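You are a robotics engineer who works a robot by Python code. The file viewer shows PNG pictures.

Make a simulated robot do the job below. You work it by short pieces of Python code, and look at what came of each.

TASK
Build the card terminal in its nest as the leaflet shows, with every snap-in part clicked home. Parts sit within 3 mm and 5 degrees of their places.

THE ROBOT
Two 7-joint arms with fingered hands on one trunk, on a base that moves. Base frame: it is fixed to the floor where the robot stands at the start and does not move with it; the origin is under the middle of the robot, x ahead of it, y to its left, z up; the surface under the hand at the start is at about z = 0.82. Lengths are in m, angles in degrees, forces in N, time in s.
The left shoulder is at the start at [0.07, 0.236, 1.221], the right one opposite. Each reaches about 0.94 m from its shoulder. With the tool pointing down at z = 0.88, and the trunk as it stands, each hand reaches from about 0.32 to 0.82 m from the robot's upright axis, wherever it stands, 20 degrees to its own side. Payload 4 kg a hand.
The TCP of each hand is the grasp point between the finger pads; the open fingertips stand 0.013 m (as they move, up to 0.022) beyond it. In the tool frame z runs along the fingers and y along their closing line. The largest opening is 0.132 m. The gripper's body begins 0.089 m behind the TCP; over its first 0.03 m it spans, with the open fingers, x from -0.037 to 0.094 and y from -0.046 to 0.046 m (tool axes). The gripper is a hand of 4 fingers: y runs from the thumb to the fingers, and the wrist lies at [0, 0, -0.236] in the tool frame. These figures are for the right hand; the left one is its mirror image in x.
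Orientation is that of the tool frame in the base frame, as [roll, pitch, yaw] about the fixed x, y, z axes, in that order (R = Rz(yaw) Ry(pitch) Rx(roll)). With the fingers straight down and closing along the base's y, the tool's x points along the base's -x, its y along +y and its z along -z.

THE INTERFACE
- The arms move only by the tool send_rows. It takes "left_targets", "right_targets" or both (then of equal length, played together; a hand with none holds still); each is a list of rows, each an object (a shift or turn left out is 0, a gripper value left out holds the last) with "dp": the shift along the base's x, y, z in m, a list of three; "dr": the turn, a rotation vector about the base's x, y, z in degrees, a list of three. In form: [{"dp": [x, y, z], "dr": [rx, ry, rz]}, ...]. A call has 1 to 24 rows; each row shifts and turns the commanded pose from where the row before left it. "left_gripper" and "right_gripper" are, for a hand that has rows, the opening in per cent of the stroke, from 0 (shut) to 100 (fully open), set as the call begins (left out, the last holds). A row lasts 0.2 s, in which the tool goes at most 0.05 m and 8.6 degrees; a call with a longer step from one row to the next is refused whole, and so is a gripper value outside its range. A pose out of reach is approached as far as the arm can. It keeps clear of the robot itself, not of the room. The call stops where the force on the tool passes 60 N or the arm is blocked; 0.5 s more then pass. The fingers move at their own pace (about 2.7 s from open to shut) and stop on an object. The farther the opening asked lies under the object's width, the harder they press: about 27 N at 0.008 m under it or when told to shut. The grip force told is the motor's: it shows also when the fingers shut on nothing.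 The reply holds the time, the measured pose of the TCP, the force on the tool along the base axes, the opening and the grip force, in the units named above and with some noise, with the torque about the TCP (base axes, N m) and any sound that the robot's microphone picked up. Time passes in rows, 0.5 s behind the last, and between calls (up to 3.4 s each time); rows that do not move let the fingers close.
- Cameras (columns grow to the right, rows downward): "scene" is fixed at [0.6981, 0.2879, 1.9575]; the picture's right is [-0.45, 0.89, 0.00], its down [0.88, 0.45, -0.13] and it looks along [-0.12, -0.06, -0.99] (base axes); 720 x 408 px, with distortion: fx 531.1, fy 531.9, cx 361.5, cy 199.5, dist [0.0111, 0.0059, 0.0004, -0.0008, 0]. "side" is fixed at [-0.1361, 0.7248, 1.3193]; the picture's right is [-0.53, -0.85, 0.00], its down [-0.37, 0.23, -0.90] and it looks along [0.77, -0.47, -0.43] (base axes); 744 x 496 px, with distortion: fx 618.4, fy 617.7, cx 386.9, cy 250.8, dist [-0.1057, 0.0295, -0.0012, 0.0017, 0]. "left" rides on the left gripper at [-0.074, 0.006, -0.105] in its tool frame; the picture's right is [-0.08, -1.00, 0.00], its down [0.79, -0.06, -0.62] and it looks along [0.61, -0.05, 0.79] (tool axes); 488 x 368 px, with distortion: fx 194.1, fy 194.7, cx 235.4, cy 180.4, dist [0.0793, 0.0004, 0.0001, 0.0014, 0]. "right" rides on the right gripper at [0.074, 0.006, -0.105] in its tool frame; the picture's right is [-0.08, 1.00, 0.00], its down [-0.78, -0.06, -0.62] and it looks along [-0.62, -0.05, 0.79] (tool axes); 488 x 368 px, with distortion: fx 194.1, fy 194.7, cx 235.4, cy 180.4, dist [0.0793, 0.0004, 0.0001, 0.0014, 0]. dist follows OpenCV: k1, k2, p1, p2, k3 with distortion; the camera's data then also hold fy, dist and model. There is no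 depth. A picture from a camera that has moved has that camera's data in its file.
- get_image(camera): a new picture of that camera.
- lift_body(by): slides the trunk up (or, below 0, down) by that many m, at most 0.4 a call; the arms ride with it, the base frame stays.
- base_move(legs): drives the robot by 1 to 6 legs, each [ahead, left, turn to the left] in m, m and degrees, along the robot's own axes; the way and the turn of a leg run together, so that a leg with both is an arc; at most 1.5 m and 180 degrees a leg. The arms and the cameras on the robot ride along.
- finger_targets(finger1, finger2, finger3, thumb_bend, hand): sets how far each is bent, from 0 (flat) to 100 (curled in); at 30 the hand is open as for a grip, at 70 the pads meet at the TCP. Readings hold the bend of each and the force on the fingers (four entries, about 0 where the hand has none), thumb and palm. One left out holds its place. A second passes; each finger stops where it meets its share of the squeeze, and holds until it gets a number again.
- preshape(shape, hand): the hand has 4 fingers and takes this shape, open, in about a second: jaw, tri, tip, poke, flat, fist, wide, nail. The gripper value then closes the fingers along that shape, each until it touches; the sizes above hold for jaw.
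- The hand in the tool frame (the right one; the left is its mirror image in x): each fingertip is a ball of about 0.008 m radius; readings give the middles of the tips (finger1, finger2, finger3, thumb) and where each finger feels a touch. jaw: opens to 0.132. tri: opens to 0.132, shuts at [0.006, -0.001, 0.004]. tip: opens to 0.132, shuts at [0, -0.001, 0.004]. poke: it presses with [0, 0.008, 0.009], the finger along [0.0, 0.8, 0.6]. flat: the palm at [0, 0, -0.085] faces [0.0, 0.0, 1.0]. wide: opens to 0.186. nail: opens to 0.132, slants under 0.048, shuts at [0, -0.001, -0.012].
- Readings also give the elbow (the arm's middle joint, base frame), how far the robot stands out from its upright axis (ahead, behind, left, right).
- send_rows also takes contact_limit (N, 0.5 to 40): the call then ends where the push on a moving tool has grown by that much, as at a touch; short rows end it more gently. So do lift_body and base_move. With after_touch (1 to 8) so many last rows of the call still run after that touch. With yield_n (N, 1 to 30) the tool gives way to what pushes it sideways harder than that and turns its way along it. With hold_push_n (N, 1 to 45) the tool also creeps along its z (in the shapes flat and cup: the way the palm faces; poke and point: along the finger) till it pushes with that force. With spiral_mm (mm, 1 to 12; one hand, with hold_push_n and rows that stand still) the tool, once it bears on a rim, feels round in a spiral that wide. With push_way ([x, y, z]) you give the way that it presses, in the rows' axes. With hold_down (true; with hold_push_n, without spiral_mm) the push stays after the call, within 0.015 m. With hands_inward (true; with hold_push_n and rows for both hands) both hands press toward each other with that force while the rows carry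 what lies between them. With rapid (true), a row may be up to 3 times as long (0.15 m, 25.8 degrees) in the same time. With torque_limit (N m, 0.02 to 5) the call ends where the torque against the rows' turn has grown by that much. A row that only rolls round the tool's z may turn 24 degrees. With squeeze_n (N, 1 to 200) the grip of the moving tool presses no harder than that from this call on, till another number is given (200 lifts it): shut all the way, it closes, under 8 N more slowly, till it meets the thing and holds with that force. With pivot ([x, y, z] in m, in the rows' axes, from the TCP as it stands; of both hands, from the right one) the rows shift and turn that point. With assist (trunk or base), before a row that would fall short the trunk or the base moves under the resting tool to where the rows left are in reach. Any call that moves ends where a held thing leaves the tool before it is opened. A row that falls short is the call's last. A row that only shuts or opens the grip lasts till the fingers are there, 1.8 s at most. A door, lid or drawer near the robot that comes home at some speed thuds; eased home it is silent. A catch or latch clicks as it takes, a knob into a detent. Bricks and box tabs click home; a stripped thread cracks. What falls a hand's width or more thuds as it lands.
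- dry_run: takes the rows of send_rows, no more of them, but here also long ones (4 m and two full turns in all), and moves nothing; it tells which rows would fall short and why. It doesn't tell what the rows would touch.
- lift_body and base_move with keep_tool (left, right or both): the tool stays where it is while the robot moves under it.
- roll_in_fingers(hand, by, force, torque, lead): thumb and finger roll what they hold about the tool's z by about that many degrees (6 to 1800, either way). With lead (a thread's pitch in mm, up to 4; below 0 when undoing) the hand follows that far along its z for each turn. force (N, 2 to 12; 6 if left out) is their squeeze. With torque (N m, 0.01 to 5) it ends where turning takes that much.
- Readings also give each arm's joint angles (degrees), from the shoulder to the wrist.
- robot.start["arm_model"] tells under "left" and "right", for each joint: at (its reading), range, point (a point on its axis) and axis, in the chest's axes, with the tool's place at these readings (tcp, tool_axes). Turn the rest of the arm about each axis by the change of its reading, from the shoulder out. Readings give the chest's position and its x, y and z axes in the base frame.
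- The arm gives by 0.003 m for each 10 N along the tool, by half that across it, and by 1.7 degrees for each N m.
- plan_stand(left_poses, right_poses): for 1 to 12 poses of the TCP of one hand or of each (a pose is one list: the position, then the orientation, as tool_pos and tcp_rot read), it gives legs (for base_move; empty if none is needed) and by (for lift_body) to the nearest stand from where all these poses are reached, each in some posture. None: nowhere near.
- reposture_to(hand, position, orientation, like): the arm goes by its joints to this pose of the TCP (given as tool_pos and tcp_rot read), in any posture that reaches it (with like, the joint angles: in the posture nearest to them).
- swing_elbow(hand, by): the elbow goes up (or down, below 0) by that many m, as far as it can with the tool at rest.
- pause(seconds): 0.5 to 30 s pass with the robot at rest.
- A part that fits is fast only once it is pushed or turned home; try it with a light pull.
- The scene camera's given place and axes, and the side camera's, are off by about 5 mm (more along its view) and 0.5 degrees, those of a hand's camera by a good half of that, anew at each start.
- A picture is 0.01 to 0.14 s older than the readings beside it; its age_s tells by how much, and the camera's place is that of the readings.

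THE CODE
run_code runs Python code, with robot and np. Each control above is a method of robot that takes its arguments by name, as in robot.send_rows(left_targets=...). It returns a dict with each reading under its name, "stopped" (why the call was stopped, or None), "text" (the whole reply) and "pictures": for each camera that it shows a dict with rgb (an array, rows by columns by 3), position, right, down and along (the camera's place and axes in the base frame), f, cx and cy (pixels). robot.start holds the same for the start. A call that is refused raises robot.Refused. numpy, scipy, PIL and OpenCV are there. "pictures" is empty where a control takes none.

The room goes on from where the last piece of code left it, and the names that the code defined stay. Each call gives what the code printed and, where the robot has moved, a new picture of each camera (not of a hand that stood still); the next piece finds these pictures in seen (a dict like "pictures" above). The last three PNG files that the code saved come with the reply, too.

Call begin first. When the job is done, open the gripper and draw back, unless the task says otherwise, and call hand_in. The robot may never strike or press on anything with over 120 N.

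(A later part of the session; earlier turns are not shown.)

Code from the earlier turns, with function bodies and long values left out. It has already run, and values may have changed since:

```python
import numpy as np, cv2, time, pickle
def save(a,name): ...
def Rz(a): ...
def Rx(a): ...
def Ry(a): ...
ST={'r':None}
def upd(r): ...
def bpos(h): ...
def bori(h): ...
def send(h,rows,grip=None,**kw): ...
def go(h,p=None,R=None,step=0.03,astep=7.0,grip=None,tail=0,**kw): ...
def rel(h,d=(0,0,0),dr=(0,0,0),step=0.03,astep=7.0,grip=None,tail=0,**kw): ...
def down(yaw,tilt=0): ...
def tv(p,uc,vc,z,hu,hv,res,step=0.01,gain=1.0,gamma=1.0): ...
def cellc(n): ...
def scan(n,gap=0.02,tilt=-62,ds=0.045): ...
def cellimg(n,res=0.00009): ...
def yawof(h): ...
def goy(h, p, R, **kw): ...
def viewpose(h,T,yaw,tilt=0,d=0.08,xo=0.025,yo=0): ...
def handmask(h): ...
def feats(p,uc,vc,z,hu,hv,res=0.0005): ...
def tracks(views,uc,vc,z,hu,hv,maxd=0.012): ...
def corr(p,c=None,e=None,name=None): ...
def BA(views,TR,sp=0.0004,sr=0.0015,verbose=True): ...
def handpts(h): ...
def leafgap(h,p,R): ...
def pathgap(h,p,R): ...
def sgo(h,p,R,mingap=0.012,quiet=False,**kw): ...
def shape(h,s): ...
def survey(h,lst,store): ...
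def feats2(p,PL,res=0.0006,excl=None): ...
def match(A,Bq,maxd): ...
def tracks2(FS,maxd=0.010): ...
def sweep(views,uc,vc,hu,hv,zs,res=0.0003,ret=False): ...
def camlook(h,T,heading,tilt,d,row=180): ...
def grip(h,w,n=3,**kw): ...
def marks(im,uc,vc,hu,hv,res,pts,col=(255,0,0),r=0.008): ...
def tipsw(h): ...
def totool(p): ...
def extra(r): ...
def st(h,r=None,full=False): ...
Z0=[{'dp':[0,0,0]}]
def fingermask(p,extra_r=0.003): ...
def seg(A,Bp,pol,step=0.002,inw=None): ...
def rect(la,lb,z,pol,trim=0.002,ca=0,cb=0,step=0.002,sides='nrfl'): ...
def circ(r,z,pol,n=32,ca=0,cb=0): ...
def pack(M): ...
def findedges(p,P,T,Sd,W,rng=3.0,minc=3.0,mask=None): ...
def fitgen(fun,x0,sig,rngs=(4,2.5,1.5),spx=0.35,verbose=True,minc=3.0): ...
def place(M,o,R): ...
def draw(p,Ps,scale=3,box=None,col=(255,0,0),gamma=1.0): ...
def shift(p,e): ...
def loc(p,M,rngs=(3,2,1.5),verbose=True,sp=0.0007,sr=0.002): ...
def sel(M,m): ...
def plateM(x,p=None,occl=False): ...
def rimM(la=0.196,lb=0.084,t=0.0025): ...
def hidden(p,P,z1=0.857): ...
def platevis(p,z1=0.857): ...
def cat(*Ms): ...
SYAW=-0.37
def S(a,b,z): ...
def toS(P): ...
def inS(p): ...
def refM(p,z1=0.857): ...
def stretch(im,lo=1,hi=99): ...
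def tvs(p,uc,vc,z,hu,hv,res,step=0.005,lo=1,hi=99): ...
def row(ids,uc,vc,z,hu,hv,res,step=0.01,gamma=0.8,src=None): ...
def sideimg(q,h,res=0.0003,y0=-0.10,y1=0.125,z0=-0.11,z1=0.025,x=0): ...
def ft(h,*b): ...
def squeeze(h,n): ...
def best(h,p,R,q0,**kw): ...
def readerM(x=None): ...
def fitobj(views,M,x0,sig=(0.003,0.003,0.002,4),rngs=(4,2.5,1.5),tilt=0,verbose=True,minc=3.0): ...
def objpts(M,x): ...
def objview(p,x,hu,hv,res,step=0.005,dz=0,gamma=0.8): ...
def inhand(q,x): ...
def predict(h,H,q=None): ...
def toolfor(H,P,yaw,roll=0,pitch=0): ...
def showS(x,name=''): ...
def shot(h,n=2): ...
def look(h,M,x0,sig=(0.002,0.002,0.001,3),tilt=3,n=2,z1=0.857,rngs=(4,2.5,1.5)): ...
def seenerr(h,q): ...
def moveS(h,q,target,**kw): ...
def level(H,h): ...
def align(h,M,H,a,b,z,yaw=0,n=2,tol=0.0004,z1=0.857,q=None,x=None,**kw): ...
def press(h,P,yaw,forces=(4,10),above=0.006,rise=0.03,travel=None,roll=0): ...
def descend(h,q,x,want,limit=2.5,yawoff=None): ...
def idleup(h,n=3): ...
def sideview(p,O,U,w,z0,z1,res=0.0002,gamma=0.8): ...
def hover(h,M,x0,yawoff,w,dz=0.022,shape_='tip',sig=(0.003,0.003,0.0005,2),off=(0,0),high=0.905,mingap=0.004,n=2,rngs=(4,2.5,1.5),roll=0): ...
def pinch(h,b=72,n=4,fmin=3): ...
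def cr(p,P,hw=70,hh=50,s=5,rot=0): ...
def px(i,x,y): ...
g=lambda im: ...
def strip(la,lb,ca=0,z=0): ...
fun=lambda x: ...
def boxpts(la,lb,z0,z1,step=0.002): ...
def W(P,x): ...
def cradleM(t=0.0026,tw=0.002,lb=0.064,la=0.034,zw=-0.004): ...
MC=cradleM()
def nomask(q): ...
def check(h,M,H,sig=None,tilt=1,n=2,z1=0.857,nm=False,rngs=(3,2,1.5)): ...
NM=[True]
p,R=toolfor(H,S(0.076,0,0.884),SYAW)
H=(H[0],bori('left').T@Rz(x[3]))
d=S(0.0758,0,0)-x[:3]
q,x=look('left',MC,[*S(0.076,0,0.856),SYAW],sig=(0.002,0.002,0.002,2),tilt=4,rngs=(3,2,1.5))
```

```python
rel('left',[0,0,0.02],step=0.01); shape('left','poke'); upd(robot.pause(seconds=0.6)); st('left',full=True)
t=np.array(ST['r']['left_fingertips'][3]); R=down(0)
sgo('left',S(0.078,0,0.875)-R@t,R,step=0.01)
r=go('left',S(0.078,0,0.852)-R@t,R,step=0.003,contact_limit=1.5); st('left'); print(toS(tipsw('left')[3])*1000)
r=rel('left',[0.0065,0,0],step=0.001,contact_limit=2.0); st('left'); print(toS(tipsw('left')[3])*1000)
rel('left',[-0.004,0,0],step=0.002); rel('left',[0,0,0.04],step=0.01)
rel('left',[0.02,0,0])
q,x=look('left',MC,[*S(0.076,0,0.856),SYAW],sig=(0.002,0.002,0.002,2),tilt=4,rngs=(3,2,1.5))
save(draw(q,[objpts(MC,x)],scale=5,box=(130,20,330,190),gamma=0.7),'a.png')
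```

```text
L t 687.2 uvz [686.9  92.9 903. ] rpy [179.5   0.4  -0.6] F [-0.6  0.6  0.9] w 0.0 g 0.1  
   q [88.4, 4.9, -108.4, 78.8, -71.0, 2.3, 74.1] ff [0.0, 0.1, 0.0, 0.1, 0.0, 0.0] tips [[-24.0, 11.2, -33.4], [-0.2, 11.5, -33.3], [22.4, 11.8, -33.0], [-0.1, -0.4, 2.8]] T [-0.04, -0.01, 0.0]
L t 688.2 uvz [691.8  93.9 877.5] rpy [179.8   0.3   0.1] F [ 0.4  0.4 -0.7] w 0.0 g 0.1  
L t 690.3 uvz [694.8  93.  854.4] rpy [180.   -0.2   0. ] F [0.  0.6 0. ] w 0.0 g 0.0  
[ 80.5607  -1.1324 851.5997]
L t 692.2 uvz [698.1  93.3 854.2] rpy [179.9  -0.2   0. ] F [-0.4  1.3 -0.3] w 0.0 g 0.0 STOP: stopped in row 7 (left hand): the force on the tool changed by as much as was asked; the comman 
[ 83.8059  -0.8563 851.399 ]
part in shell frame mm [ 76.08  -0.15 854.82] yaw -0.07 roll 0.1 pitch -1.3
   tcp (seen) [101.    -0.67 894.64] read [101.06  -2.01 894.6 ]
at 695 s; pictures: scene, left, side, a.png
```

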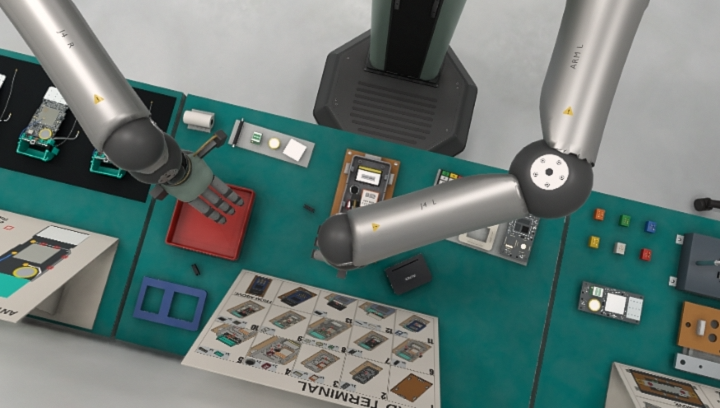

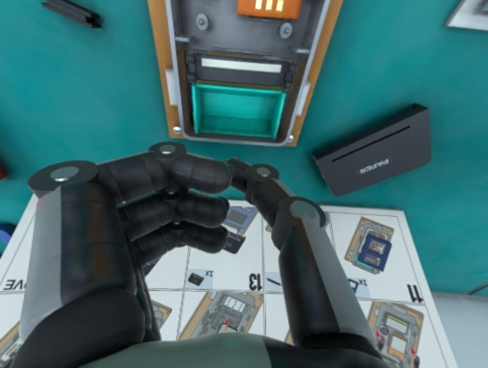

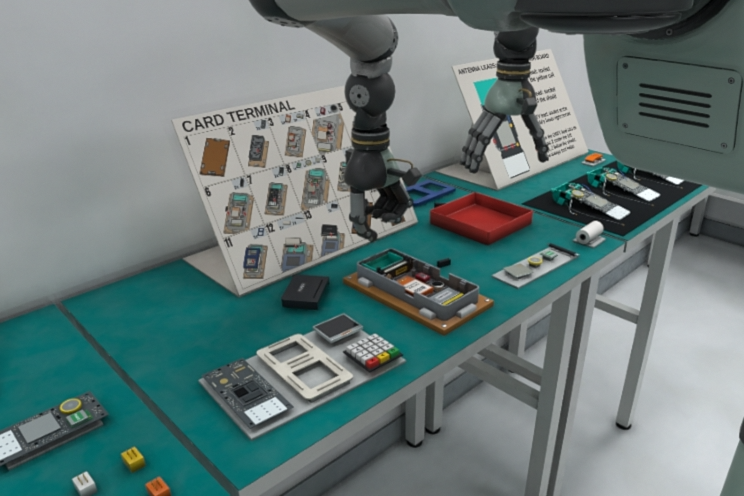

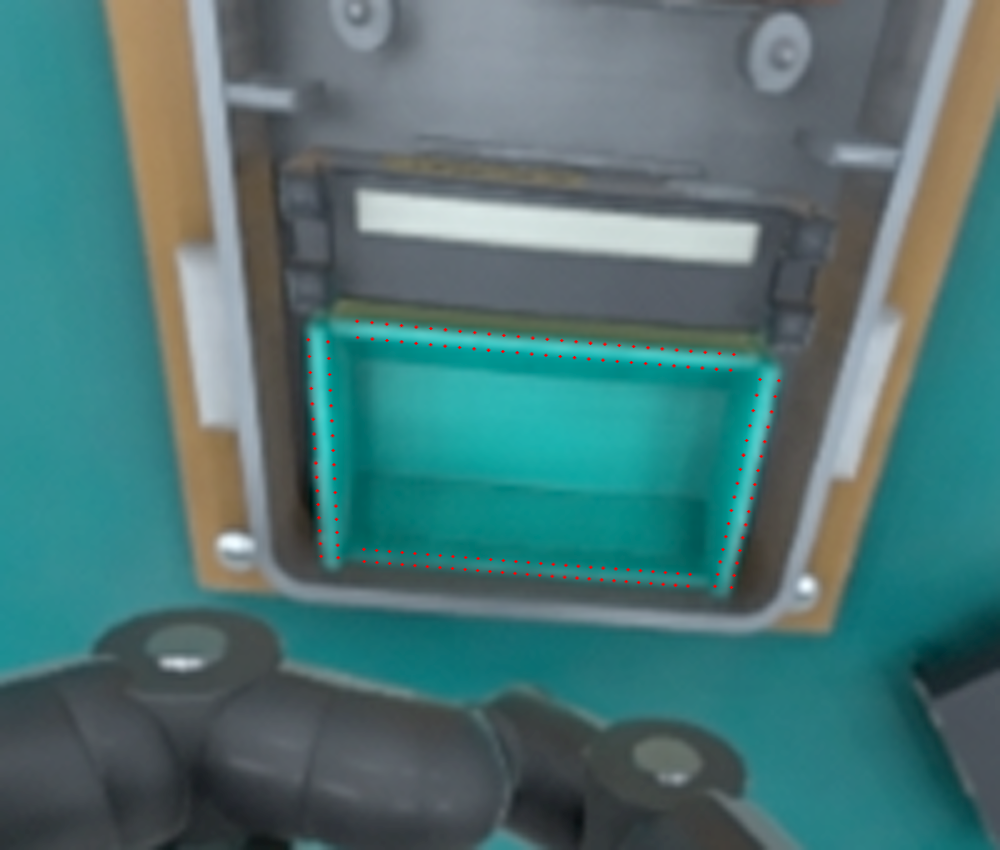

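```python
press('left',S(0.076,-0.003,0.8355),0,travel=0.035,rise=0.045)
rel('left',[0.025,0,0])
q,x=look('left',MC,[*S(0.076,0,0.855),SYAW],sig=(0.002,0.002,0.002,2),tilt=4,rngs=(3,2,1.5))
save(draw(q,[objpts(MC,x)],scale=5,box=(130,20,330,190),gamma=0.7),'a.png')
```

```text
L t 698.6 uvz [689.1  90.3 849.3] rpy [180.    0.1  -0.1] F [0.1 0.4 2.4] w 0.0 g 0.0 STOP: stopped in row 8 (left hand): the force on the tool changed by as much as was asked; the comman ['heard: snap']
   thumb low point z 835.1 heard ['heard: snap']
part in shell frame mm [ 75.63  -0.16 854.92] yaw 0.05 roll 0.5 pitch -1.5
   tcp (seen) [100.3   -3.84 894.79] read [100.54  -3.84 894.9 ]
at 701 s; pictures: scene, left, side, a.png
```

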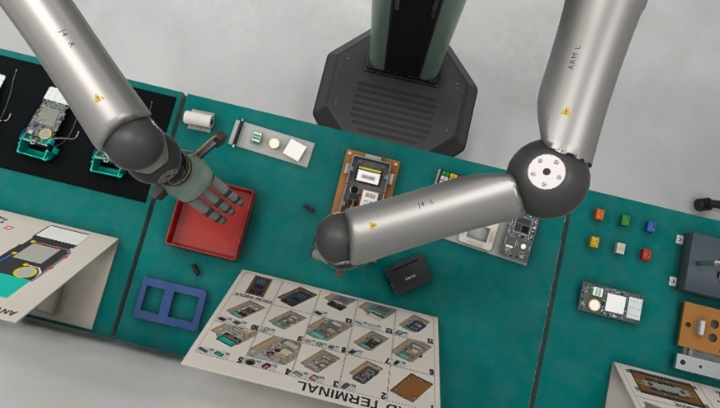

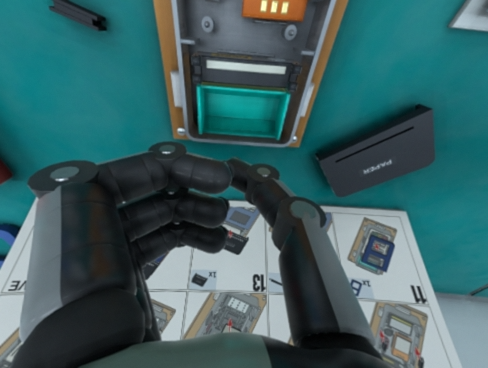

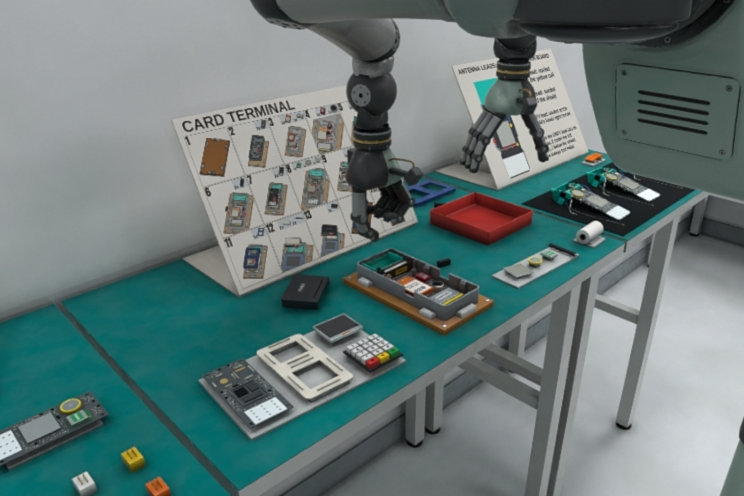

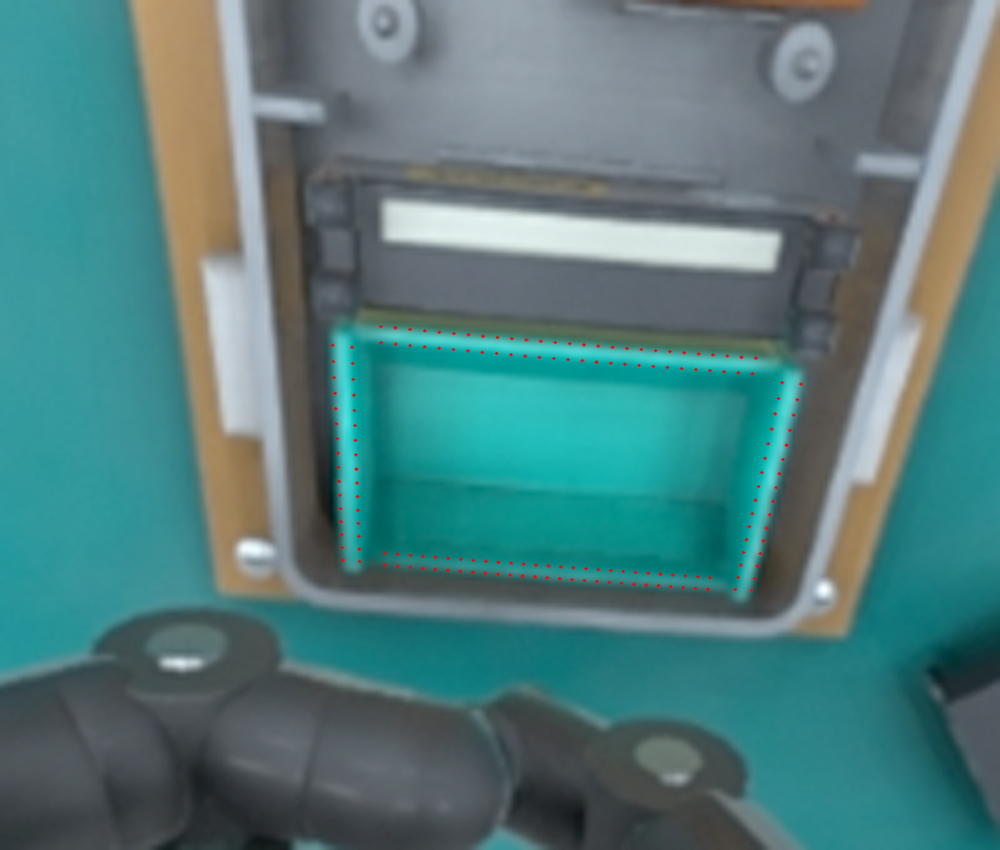

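```python
NM[0]=False
rel('left',[0,0,0.02]); shape('left','jaw'); ft('left',0,0,0,0)
sgo('right',[0.66,-0.30,0.98],down(170),astep=8,quiet=True)
KV=[]
T=np.array([0.647,-0.012,0.825])
for p,yaw,tilt in [([0.65,-0.012,0.90],-14,0),([0.655,-0.020,0.868],-14,0),([0.61,-0.012,0.868],-14,0),([0.64,0.0,0.885],-104,0),([0.64,-0.015,0.875],-60,0)]:
    sgo('left',p,down(yaw),astep=8,step=0.02); KV.append(shot('left',3))
KV=KV[1:]
save(g(np.vstack([np.hstack([cr(p,T,28,22,12) for p in KV[:2]]),np.hstack([cr(p,T,28,22,12) for p in KV[2:]])])),'a.png')
```

```text
L t 707.1 uvz [650.2 -12.1 898.4] rpy [-179.7   -0.2  -14.3] F [ 0.4 -0.1  0.4] w 0.1841 g 0.1  
L t 707.9 uvz [655.2 -18.6 868.8] rpy [-179.9    0.4  -13.9] F [-0.1 -1.  -0.3] w 0.1841 g 0.1  
L t 708.8 uvz [608.5 -12.4 866.9] rpy [179.6   0.  -13.7] F [-0.4 -0.1  0.1] w 0.1842 g 0.1  
L t 711.8 uvz [640.1  -0.6 885.9] rpy [-179.8   -0.2 -104.3] F [-0.4  0.1  0.3] w 0.1842 g 0.2  
L t 714.0 uvz [641.4 -16.1 875.5] rpy [180.   0. -60.] F [ 0.8 -0.7 -0.5] w 0.1842 g 0.1  
(np.int64(212), np.int64(109), np.int64(268), np.int64(153))
(np.int64(213), np.int64(157), np.int64(269), np.int64(201))
(np.int64(214), np.int64(122), np.int64(270), np.int64(166))
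(np.int64(214), np.int64(116), np.int64(270), np.int64(160))
at 714 s; pictures: scene, right, left, side, a.png
```

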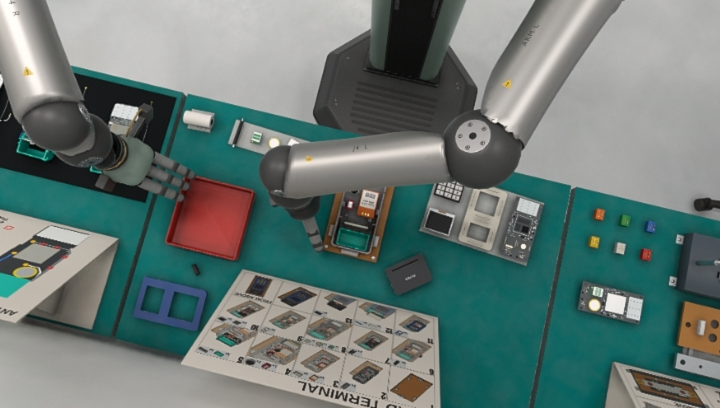

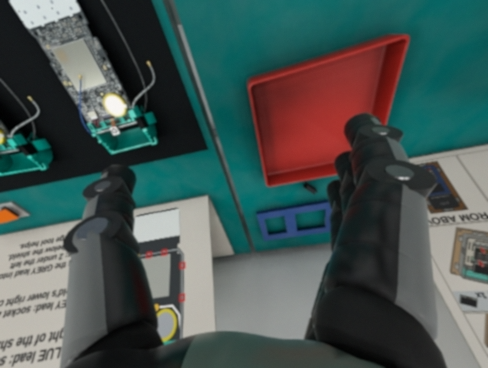

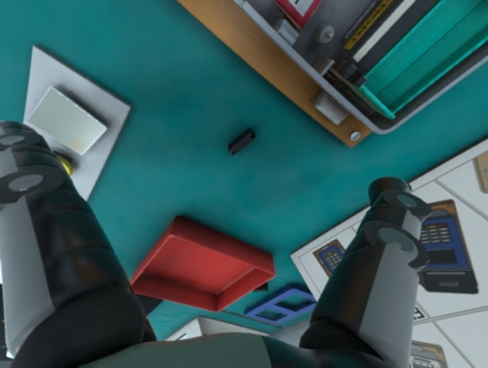

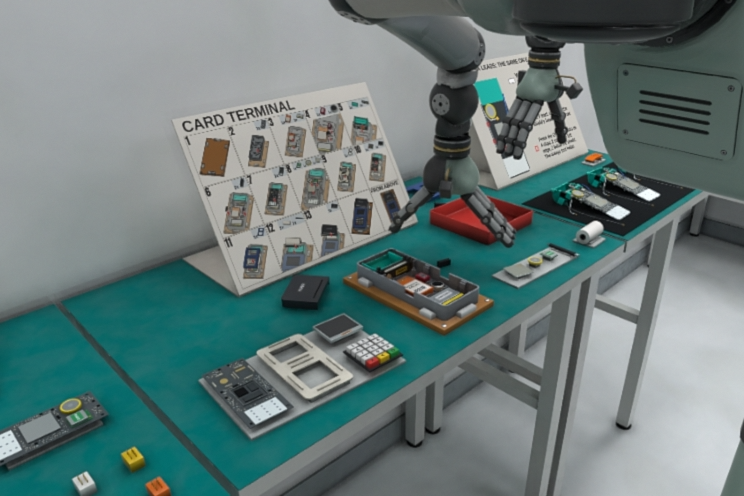

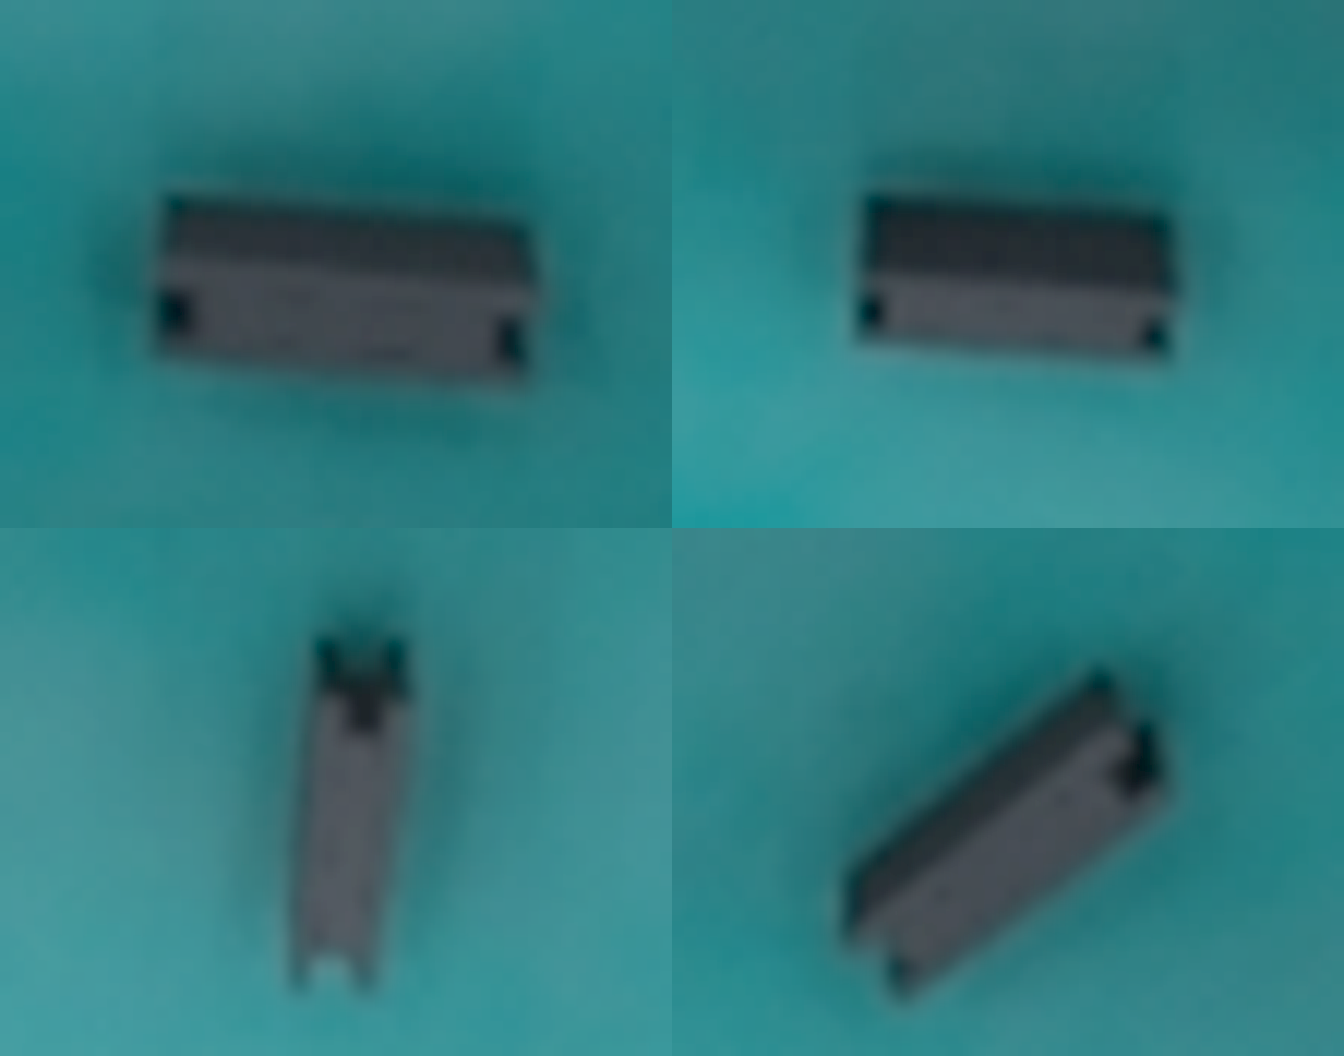

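```python
NT=np.array([0.3,-0.7,-0.6])
def Rof(x): return Rz(x[3])@Ry(x[5] if len(x)>5 else 0)@Rx(x[4] if len(x)>5 else 0)
def boxsil(p,x,la,lb,h,pol,step=0.001,trim=0.0008,skip=''):
    """silhouette edges of a box (top at z=0) in its own frame; returns list of seg tuples with fixed point counts"""
    c=(p['position']-x[:3])@Rof(x); half=np.array([la/2,lb/2,h/2]); ctr=np.array([0,0,-h/2]); o=[]
    for k in range(3):
        if 'abz'[k] in skip: continue
        i,j=[m for m in range(3) if m!=k]
        for si in (-1,1):
            for sj in (-1,1):
                vi=si*(c[i]-ctr[i])>half[i]; vj=sj*(c[j]-ctr[j])>half[j]
                if vi!=vj: o.append((k,i,j,si,sj))
    return o
def silM(E,la,lb,h,pol,n=(16,4,4),trim=0.001):
    half=np.array([la/2,lb/2,h/2]); ctr=np.array([0,0,-h/2]); o=[]
    for k,i,j,si,sj in E:
        for s in np.linspace(-1,1,n[k]):
            P=ctr.copy(); P[i]+=si*half[i]; P[j]+=sj*half[j]; P[k]+=s*(half[k]-trim)
            T=np.eye(3)[k]; Sd=np.zeros(3); Sd[i]=-si; Sd[j]=-sj
            o.append((P,T,Sd/np.sqrt(2),pol))
    return pack(o)
x0=np.array([0.647,-0.012,0.829,76,0,0])
ES=[boxsil(p,x0,0.024,0.0065,0.009,NT,skip='b') for p in KV]
def fun(y):
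    o=[]
    for i,(p,E) in enumerate(zip(KV,ES)):
        o.append((p,)+place(silM(E,y[3],y[4],y[5],NT),np.array([y[0]+y[6+2*i],y[1]+y[7+2*i],0.8202+y[5]]),Rz(y[2])))
    return o
y,sd=fitgen(fun,[0.647,-0.012,76,0.024,0.0065,0.009]+[0]*8,[0.003,0.003,3,0.002,0.002,0.002]+[0.0004]*8); print(y,sd)
xK=np.array([y[0],y[1],0.8202+y[5],y[2],0,0]); KL,KW,KH=y[3:6]
save(np.hstack([objview(p,xK,0.018,0.010,0.00006,step=0.002,gamma=0.55) for p in KV]),'a.png')
NV=[]
for p,yaw in [(S(-0.02,0.0,0.89),0),(S(-0.025,-0.05,0.885),-90),(S(-0.025,0.035,0.885),-90),(S(-0.025,0.06,0.885),-90)]:
    sgo('left',[*bpos('left')[:2],0.89],None if False else bori('left'),quiet=True)
    sgo('left',p,down(yaw),astep=8,step=0.02,quiet=True); q=shot('left',3); NV.append(loc(q,refM(q)))
a=[sideview(inS(NV[1]),[-0.045,-0.0395],[1,0],0.04,0.84,0.862,res=0.00007,gamma=0.8),sideview(inS(NV[3]),[-0.045,0.042],[1,0],0.04,0.84,0.862,res=0.00007,gamma=0.8)]
b=[sideview(inS(NV[2]),[-0.045,-0.0395],[1,0],0.04,0.84,0.862,res=0.00007,gamma=0.8),sideview(inS(NV[2]),[-0.045,0.042],[1,0],0.04,0.84,0.862,res=0.00007,gamma=0.8)]
save(np.vstack([np.hstack(a),np.hstack(b)]),'b.png')
save(np.hstack([tv(inS(NV[0]),-0.025,b,0.8564,0.025,0.012,0.00007,step=0.005) for b in (0.04,-0.04)]+[tv(inS(NV[1]),-0.025,-0.04,0.8564,0.025,0.012,0.00007,step=0.005),tv(inS(NV[2]),-0.025,0.04,0.8564,0.025,0.012,0.00007,step=0.005)]),'c.png')
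```

```text
fit n 152 inl 0.99 med 0.09
[ 0.6473 -0.0123 75.4299  0.0247  0.0073  0.0102  0.0003 -0.     -0.0005  0.0001 -0.0004  0.0001  0.0005 -0.0002] [0.0002 0.0003 0.4849 0.0003 0.0002 0.0005 0.0002 0.0003 0.0003 0.0003 0.0002 0.0004 0.0002 0.0004]
  fit n 474 inl 0.99 med 0.13
  loc mm [-0.68  0.39  0.23] deg [-0.06  0.06  0.07] sd [0.05 0.09 0.1 ]
  fit n 234 inl 0.91 med 0.14
  loc mm [ 0.03 -0.18 -0.69] deg [-0.06  0.04  0.03] sd [0.15 0.13 0.15]
  fit n 336 inl 0.82 med 0.18
  loc mm [-0.43 -0.16 -0.15] deg [-0.1   0.13  0.06] sd [0.2  0.11 0.17]
  fit n 358 inl 0.79 med 0.21
  loc mm [-0.19  0.41 -0.01] deg [-0.09  0.04 -0.  ] sd [0.21 0.13 0.17]
at 724 s; pictures: scene, left, side, a.png, b.png, c.png
```

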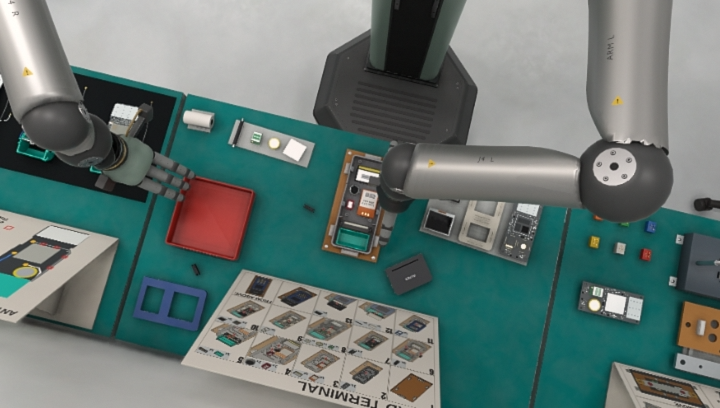

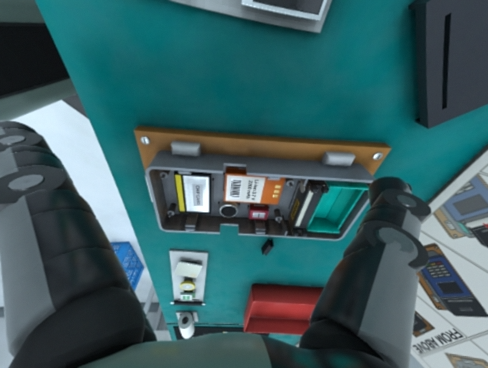

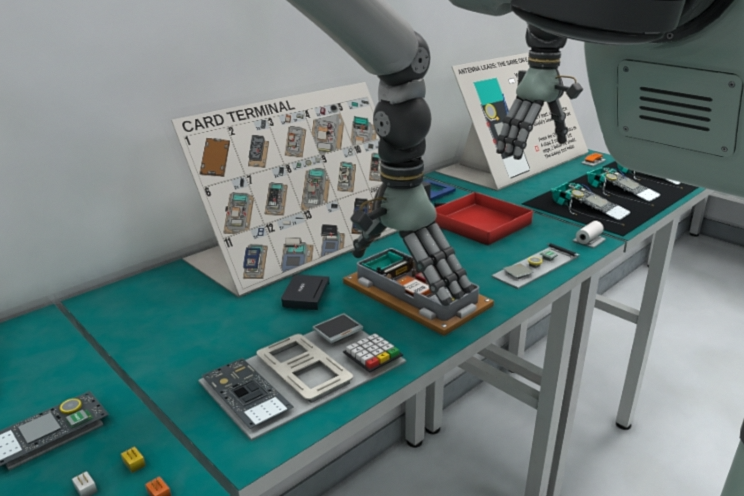

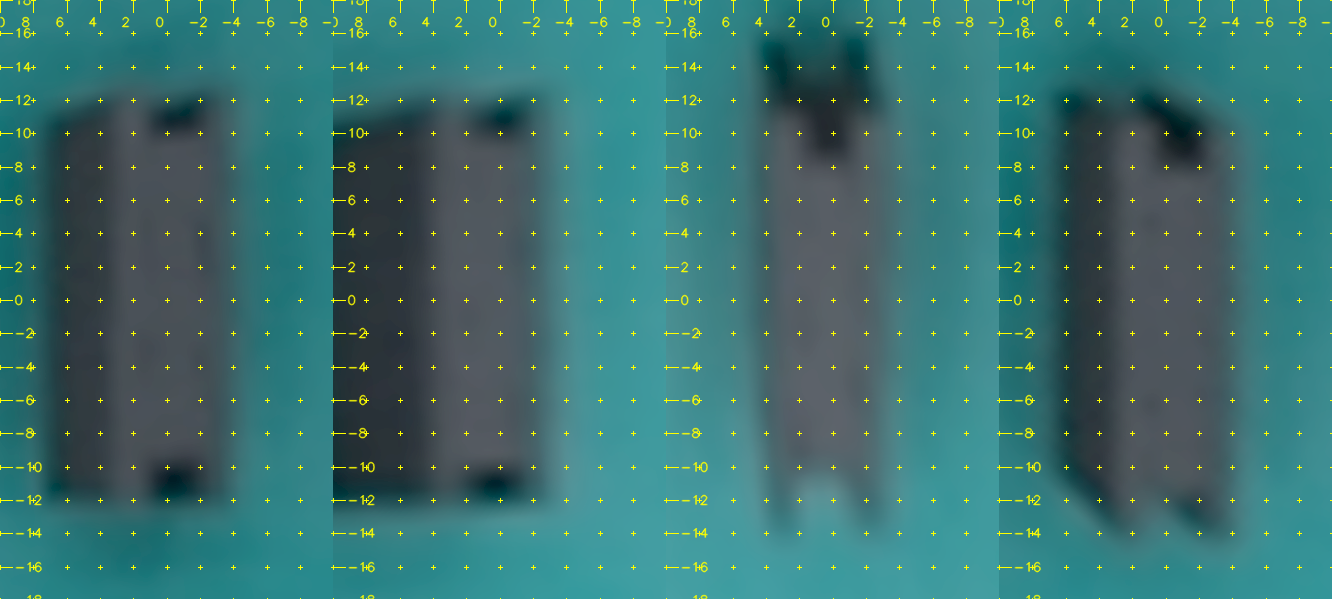

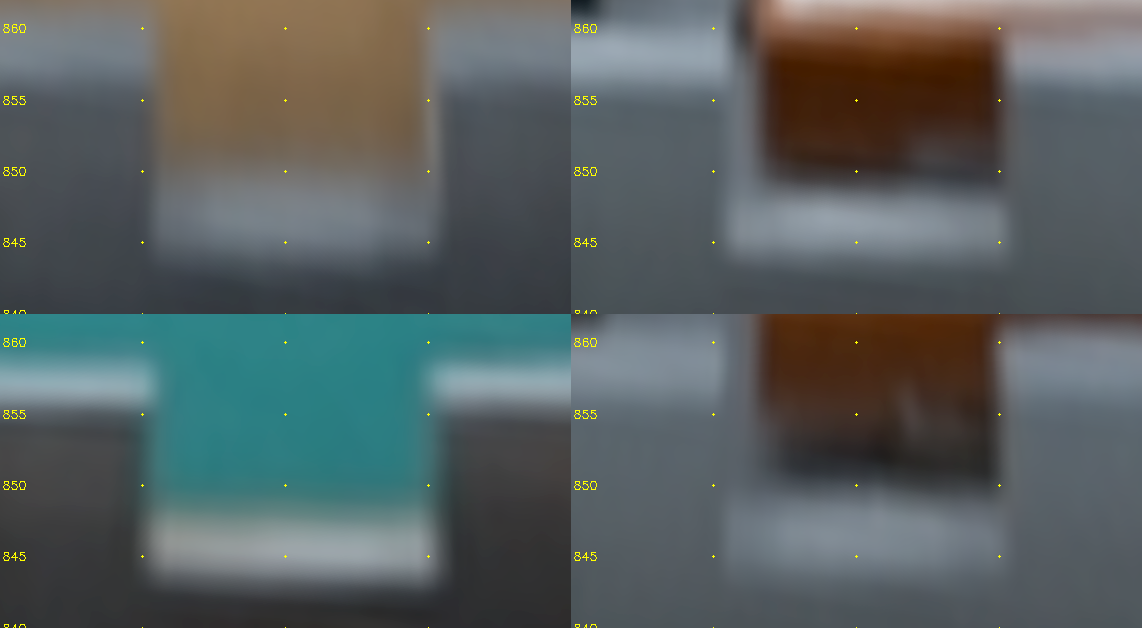

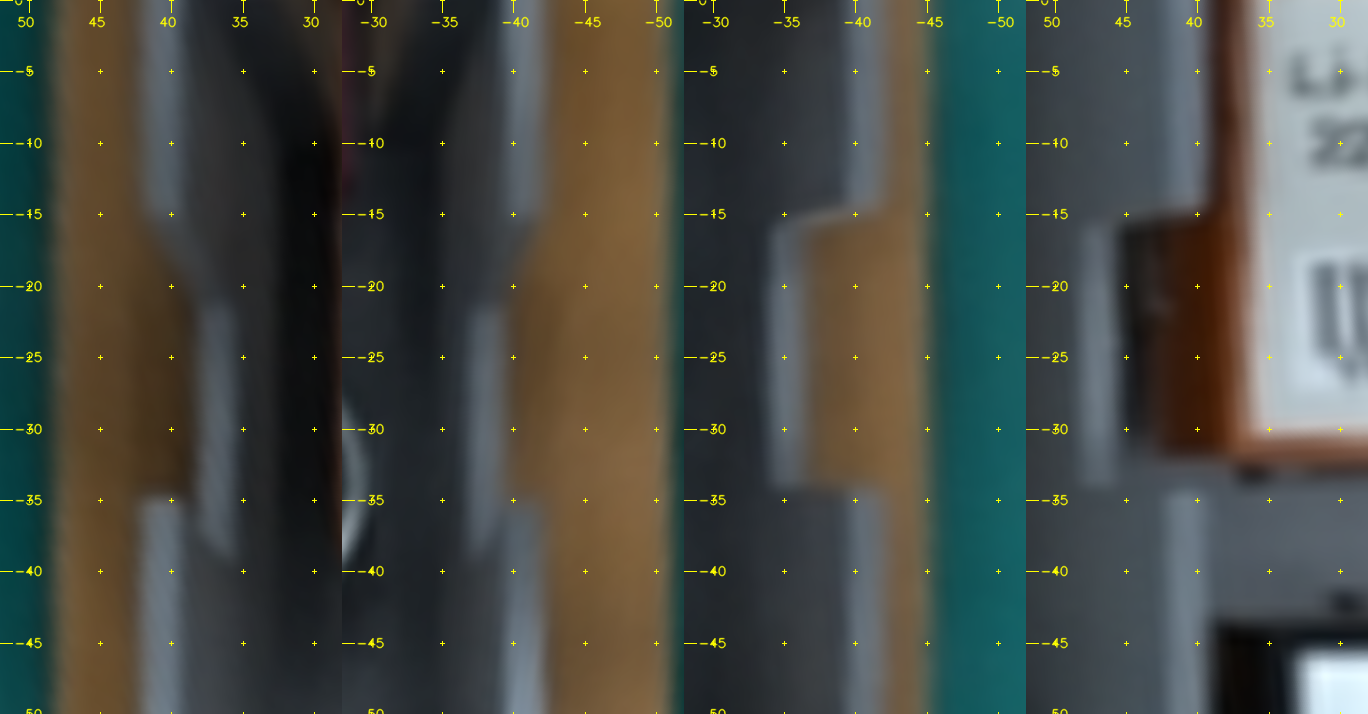

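```python
KL,KW,KH=0.0245,0.0070,0.0100
def fitclip(views,x0,pol=NT,sig=(0.002,0.002,0.0002,3),tilt=0,rngs=(3,2,1.5),skip='',verbose=True):
    x0=np.r_[x0,0,0][:6]
    ES=[boxsil(p,x0,KL,KW,KH,pol,skip=skip) for p in views]
    Ms=[silM(E,KL,KW,KH,pol) for E in ES]
    fun=lambda x:[(p,)+place(M,x[:3],Rof(x)) for p,M in zip(views,Ms)]
    t=tilt if np.ndim(tilt) else (tilt,tilt)
    x,sd=fitgen(fun,x0,list(sig)+[max(t[0],1e-4),max(t[1],1e-4)],rngs,verbose=verbose)
    if verbose: print('  clip mm',(x[:3]*1000).round(2),'yaw,roll,pitch',x[3:].round(2),'sd',(sd[:3]*1000).round(2),sd[3:].round(2))
    return x
def clippts(step=0.0007):
    o=[]
    c=[(-1,-.5),(1,-.5),(1,-.23),(.78,-.23),(.78,.23),(1,.23),(1,.5),(-1,.5),(-1,.23),(-.78,.23),(-.78,-.23),(-1,-.23)]
    for z in (0,-KH):
        for i in range(12):
            A=np.array([c[i][0]*KL/2,c[i][1]*KW,z]); B_=np.array([c[(i+1)%12][0]*KL/2,c[(i+1)%12][1]*KW,z])
            o+=[A+(B_-A)*s for s in np.linspace(0,1,max(2,int(np.linalg.norm(B_-A)/step)))]
    for a in (-1,1):
        for b in (-1,1): o+=[np.array([a*KL/2,b*KW/2,z]) for z in np.arange(-KH,0,step)]
    return np.array(o)
KP=clippts()
rel('left',[0,0,0.02]); shape('left','nail'); grip('left',0.019,n=2)
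sgo('left',[0.647,0.02,0.905],down(-10),astep=8,quiet=True)
sgo('left',[0.6473,-0.0123,0.895],down(75.4),astep=8,quiet=True)
sgo('left',[0.6473,-0.0123,0.842],down(75.4),step=0.012); st('left',full=True)
q=shot('left',3); x=fitclip([nomask(q)],[0.6473,-0.0123,0.8302,75.4]); print((inhand(q,x)[0]*1000).round(2))
save(draw(q,W(KP,x),scale=10,box=(190,115,290,205),gamma=0.6),'a.png')
```

```text
L t 735.7 uvz [648.9 -12.9 841.2] rpy [179.7   0.   75.2] F [0.2 0.4 0.3] w 0.0188 g 0.0  
L t 735.7 uvz [648.9 -12.9 841.2] rpy [179.7   0.   75.2] F [0.2 0.4 0.3] w 0.0188 g 0.0  
   q [81.7, -12.8, -111.5, 64.0, -68.6, 0.5, 153.9] ff [0.0, 0.0, 0.0, 0.1, 0.1, 0.0] tips [[-23.3, 101.6, -11.2], [-0.4, 16.6, -11.4], [22.7, 100.6, -10.7], [0.2, -18.7, -13.3]] T [-0.01, 0.05, 0.0]
  fit n 46 inl 0.80 med 0.26
  clip mm [646.49 -12.41 830.21] yaw,roll,pitch [75. -0. -0.] sd [0.13 0.32 0.2 ] [0.64 0.   0.  ]
[-0.5  -2.15 12.  ]
at 736 s; pictures: scene, left, side, a.png
```

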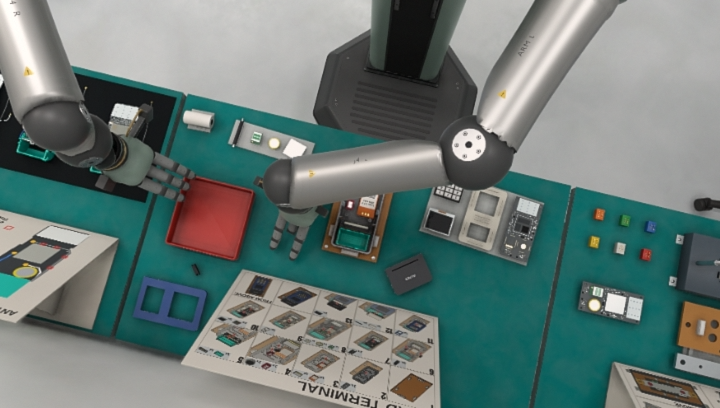

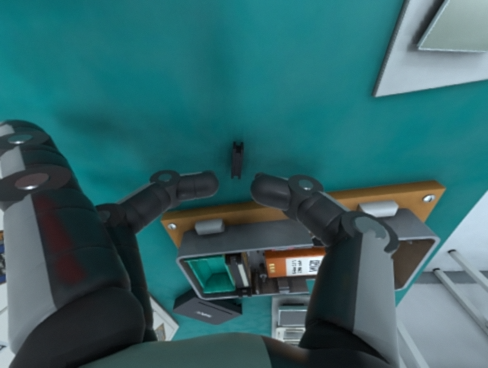

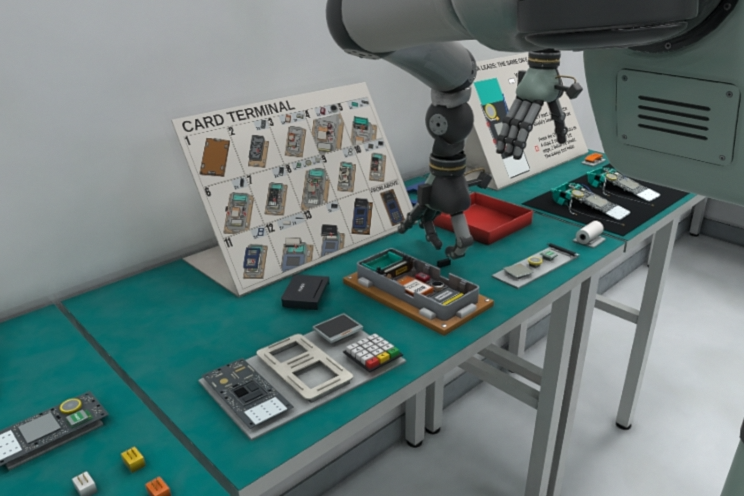

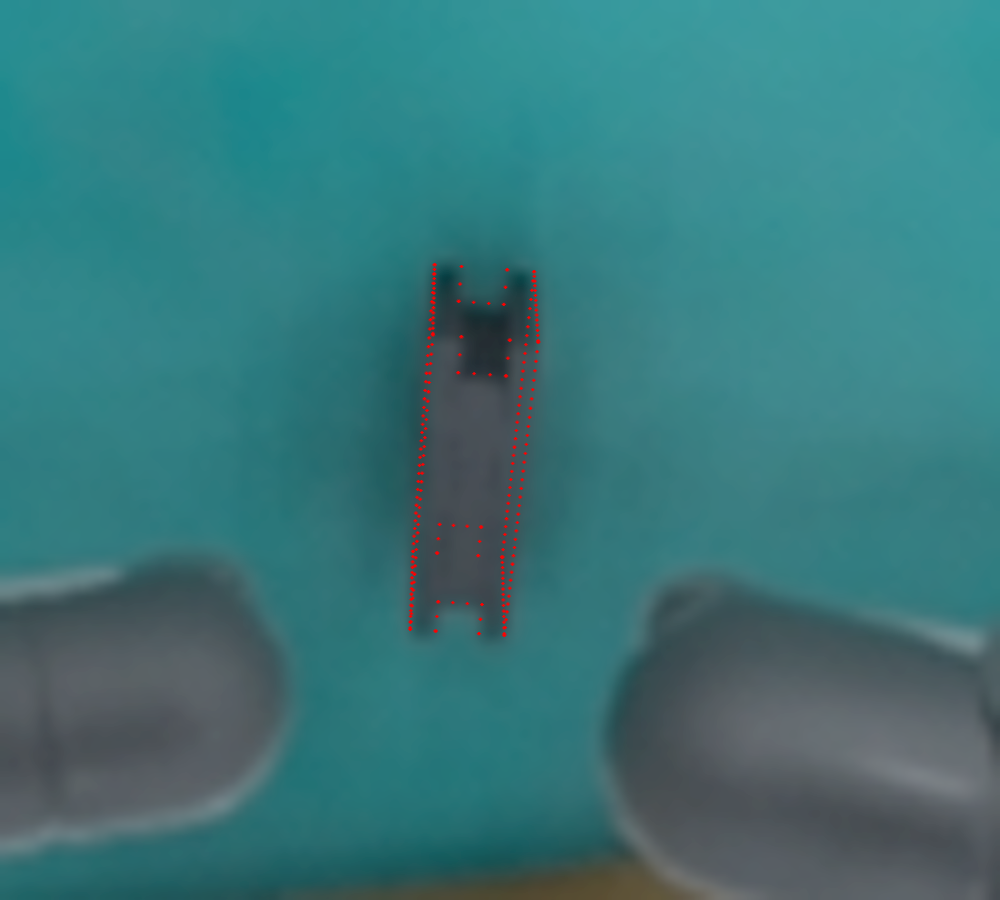

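```python
descend('left',q,x,[0,-0.0003,-0.0105],yawoff=0)
q=shot('left',2); x=fitclip([nomask(q)],x); print((inhand(q,x)[0]*1000).round(2))
d=x[:3]-q['R']@np.array([0,-0.0003,0])-q['tcp']; d[2]=0
if np.abs(d).max()>0.0008: rel('left',d,tail=1)
r=rel('left',[0,0,-0.006],step=0.001,contact_limit=2); st('left')
r=send('left',Z0*3,hold_push_n=2); st('left')
r=send('left',Z0*4,grip=0,squeeze_n=5,hold_push_n=2); st('left',full=True); print(r['left_touch'])
q=shot('left',3); x=fitclip([nomask(q)],x); print((inhand(q,x)[0]*1000).round(2))
save(draw(q,W(KP,x),scale=10,box=(185,145,285,235),gamma=0.6),'a.png')
```

```text
L t 738.3 uvz [645.6 -11.9 820.1] rpy [179.7  -0.1  75.2] F [ 0.4 -1.1  0. ] w 0.0188 g 0.2  
  fit n 39 inl 0.79 med 0.19
  clip mm [646.17 -12.46 830.23] yaw,roll,pitch [75.11 -0.   -0.  ] sd [0.13 0.3  0.2 ] [0.63 0.   0.  ]
[ -0.09   0.12 -10.8 ]
L t 740.0 uvz [646.  -13.3 816.7] rpy [179.5  -0.2  75.1] F [ 0.3 -0.5  0.6] w 0.0189 g 0.0 STOP: stopped in row 6 (left hand): the force on the tool changed by as much as was asked; the comman 
L t 740.7 uvz [645.8 -13.1 816.4] rpy [179.5  -0.2  75.1] F [-0.2 -1.2  1.7] w 0.0195 g 0.0  
L t 742.0 uvz [645.6 -12.6 816.6] rpy [179.5  -0.1  75.3] F [ 1.9 -0.5  2.4] w 0.006 g 5.2  
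   q [78.6, -13.5, -113.2, 61.1, -66.5, -0.9, 152.3] ff [1.3, 2.3, 1.1, 0.0, 2.3, 0.1] tips [[-22.3, 100.3, -9.0], [1.1, 8.5, -11.3], [22.6, 98.7, -9.4], [-0.1, -13.5, -14.0]] T [0.01, -0.22, -0.01]
[[-0.0227, 0.0991, -0.0039], [0.0004, 0.0024, -0.0125], [0.0225, 0.0997, -0.0028], [-0.0007, -0.0039, -0.0134]]
  fit n 20 inl 0.60 med 0.33
  clip mm [645.34 -12.64 830.23] yaw,roll,pitch [74.97 -0.   -0.  ] sd [0.37 0.41 0.2 ] [2.13 0.   0.  ]
[ -0.98  -0.05 -13.93]
at 742 s; pictures: scene, left, side, a.png
```

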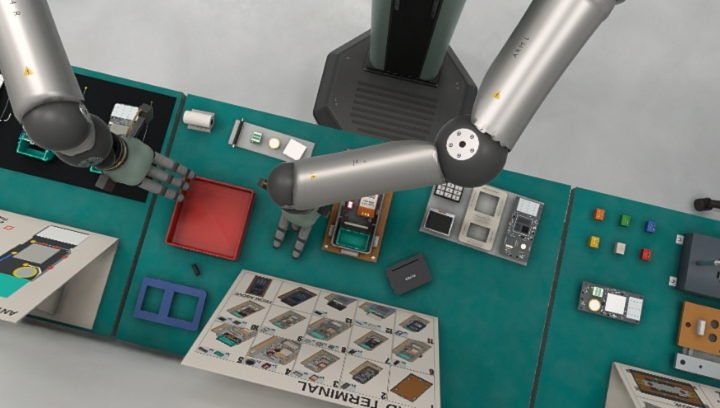

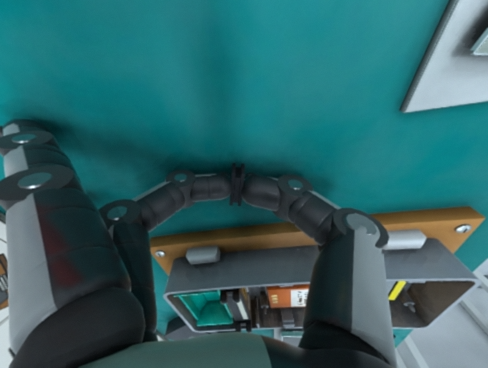

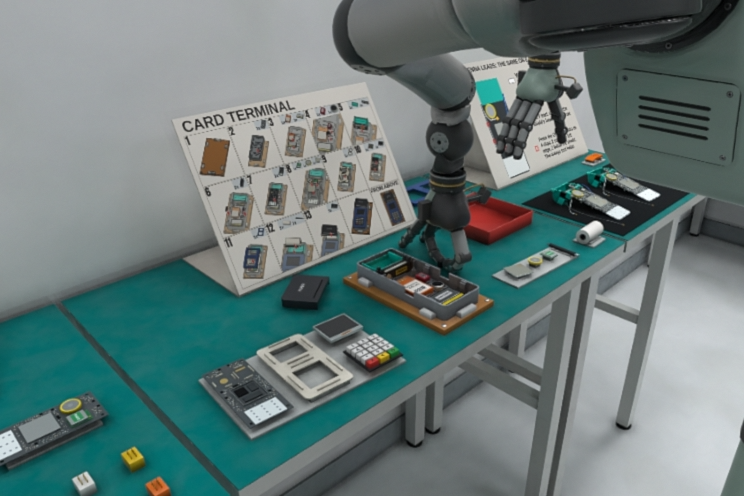

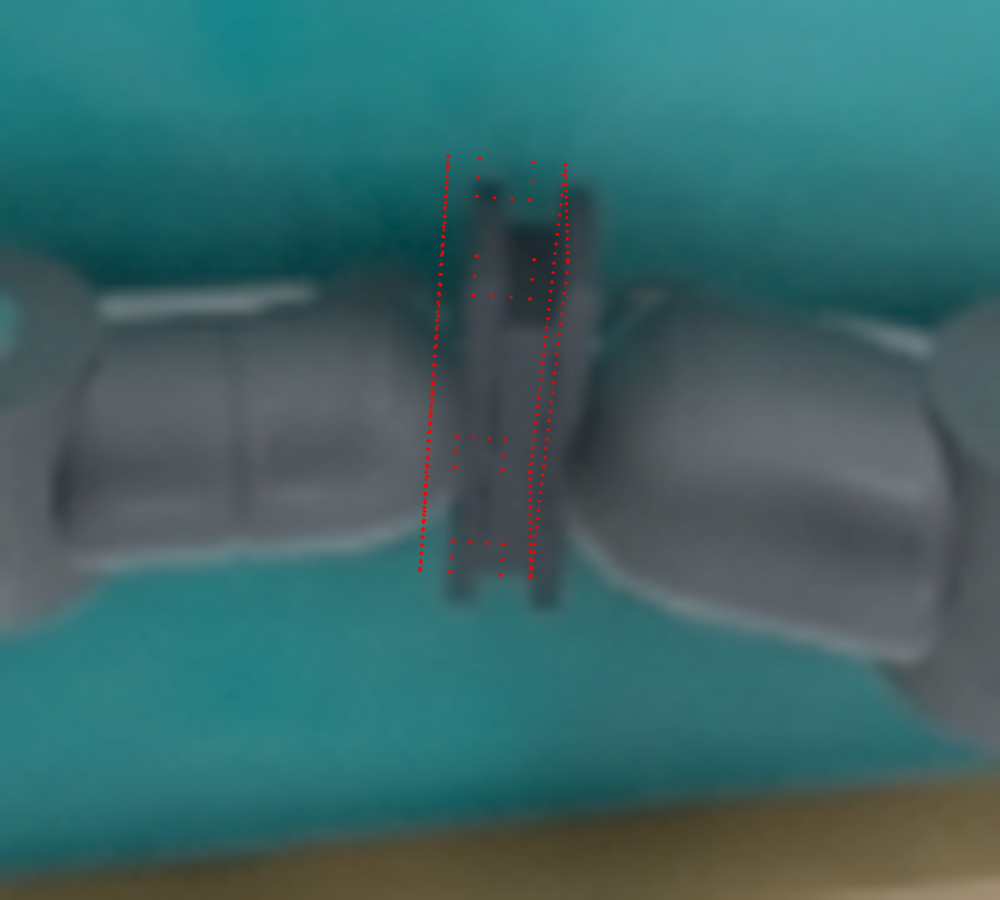

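```python
idleup('left')
q0=shot('left',2)
rel('left',[0,0,0.008],step=0.002); st('left',full=True); print(ST['r']['left_touch'])
q=shot('left',3)
save(np.hstack([draw(p,W(KP,x)[:0].reshape(0,3)+0 if False else [W(KP,x)[:1]],scale=8,box=(195,145,275,225),gamma=0.6) for p in (q0,q)]),'a.png')
```

```text
L t 743.0 uvz [646.2 -12.1 816. ] rpy [179.6  -0.1  75.2] F [0.  0.2 1. ] w 0.1017 g 4.1  
   q [78.6, -13.5, -113.2, 61.1, -66.6, -0.8, 152.3] ff [0.0, 3.9, 0.4, 0.0, 3.2, 0.0] tips [[-23.2, 102.5, -12.4], [-0.2, 9.6, -10.7], [23.3, 99.8, -9.6], [-0.1, -12.0, -12.7]] T [0.01, 0.0, 0.01]
L t 744.2 uvz [645.7 -13.4 823.4] rpy [179.7  -0.1  75.2] F [-0.6  0.2  0.3] w 0.1007 g 2.7  
   q [79.3, -13.3, -112.4, 61.9, -67.3, -0.7, 152.6] ff [0.1, 2.8, 0.1, 0.1, 2.9, 0.0] tips [[-22.5, 100.6, -11.6], [-0.2, 9.6, -10.7], [22.9, 99.3, -8.3], [-0.1, -12.0, -12.7]] T [-0.02, 0.0, 0.0]
[None, [0.0004, 0.0037, -0.0122], None, [0.0005, -0.004, -0.0134]]
at 744 s; pictures: scene, left, side, a.png
```

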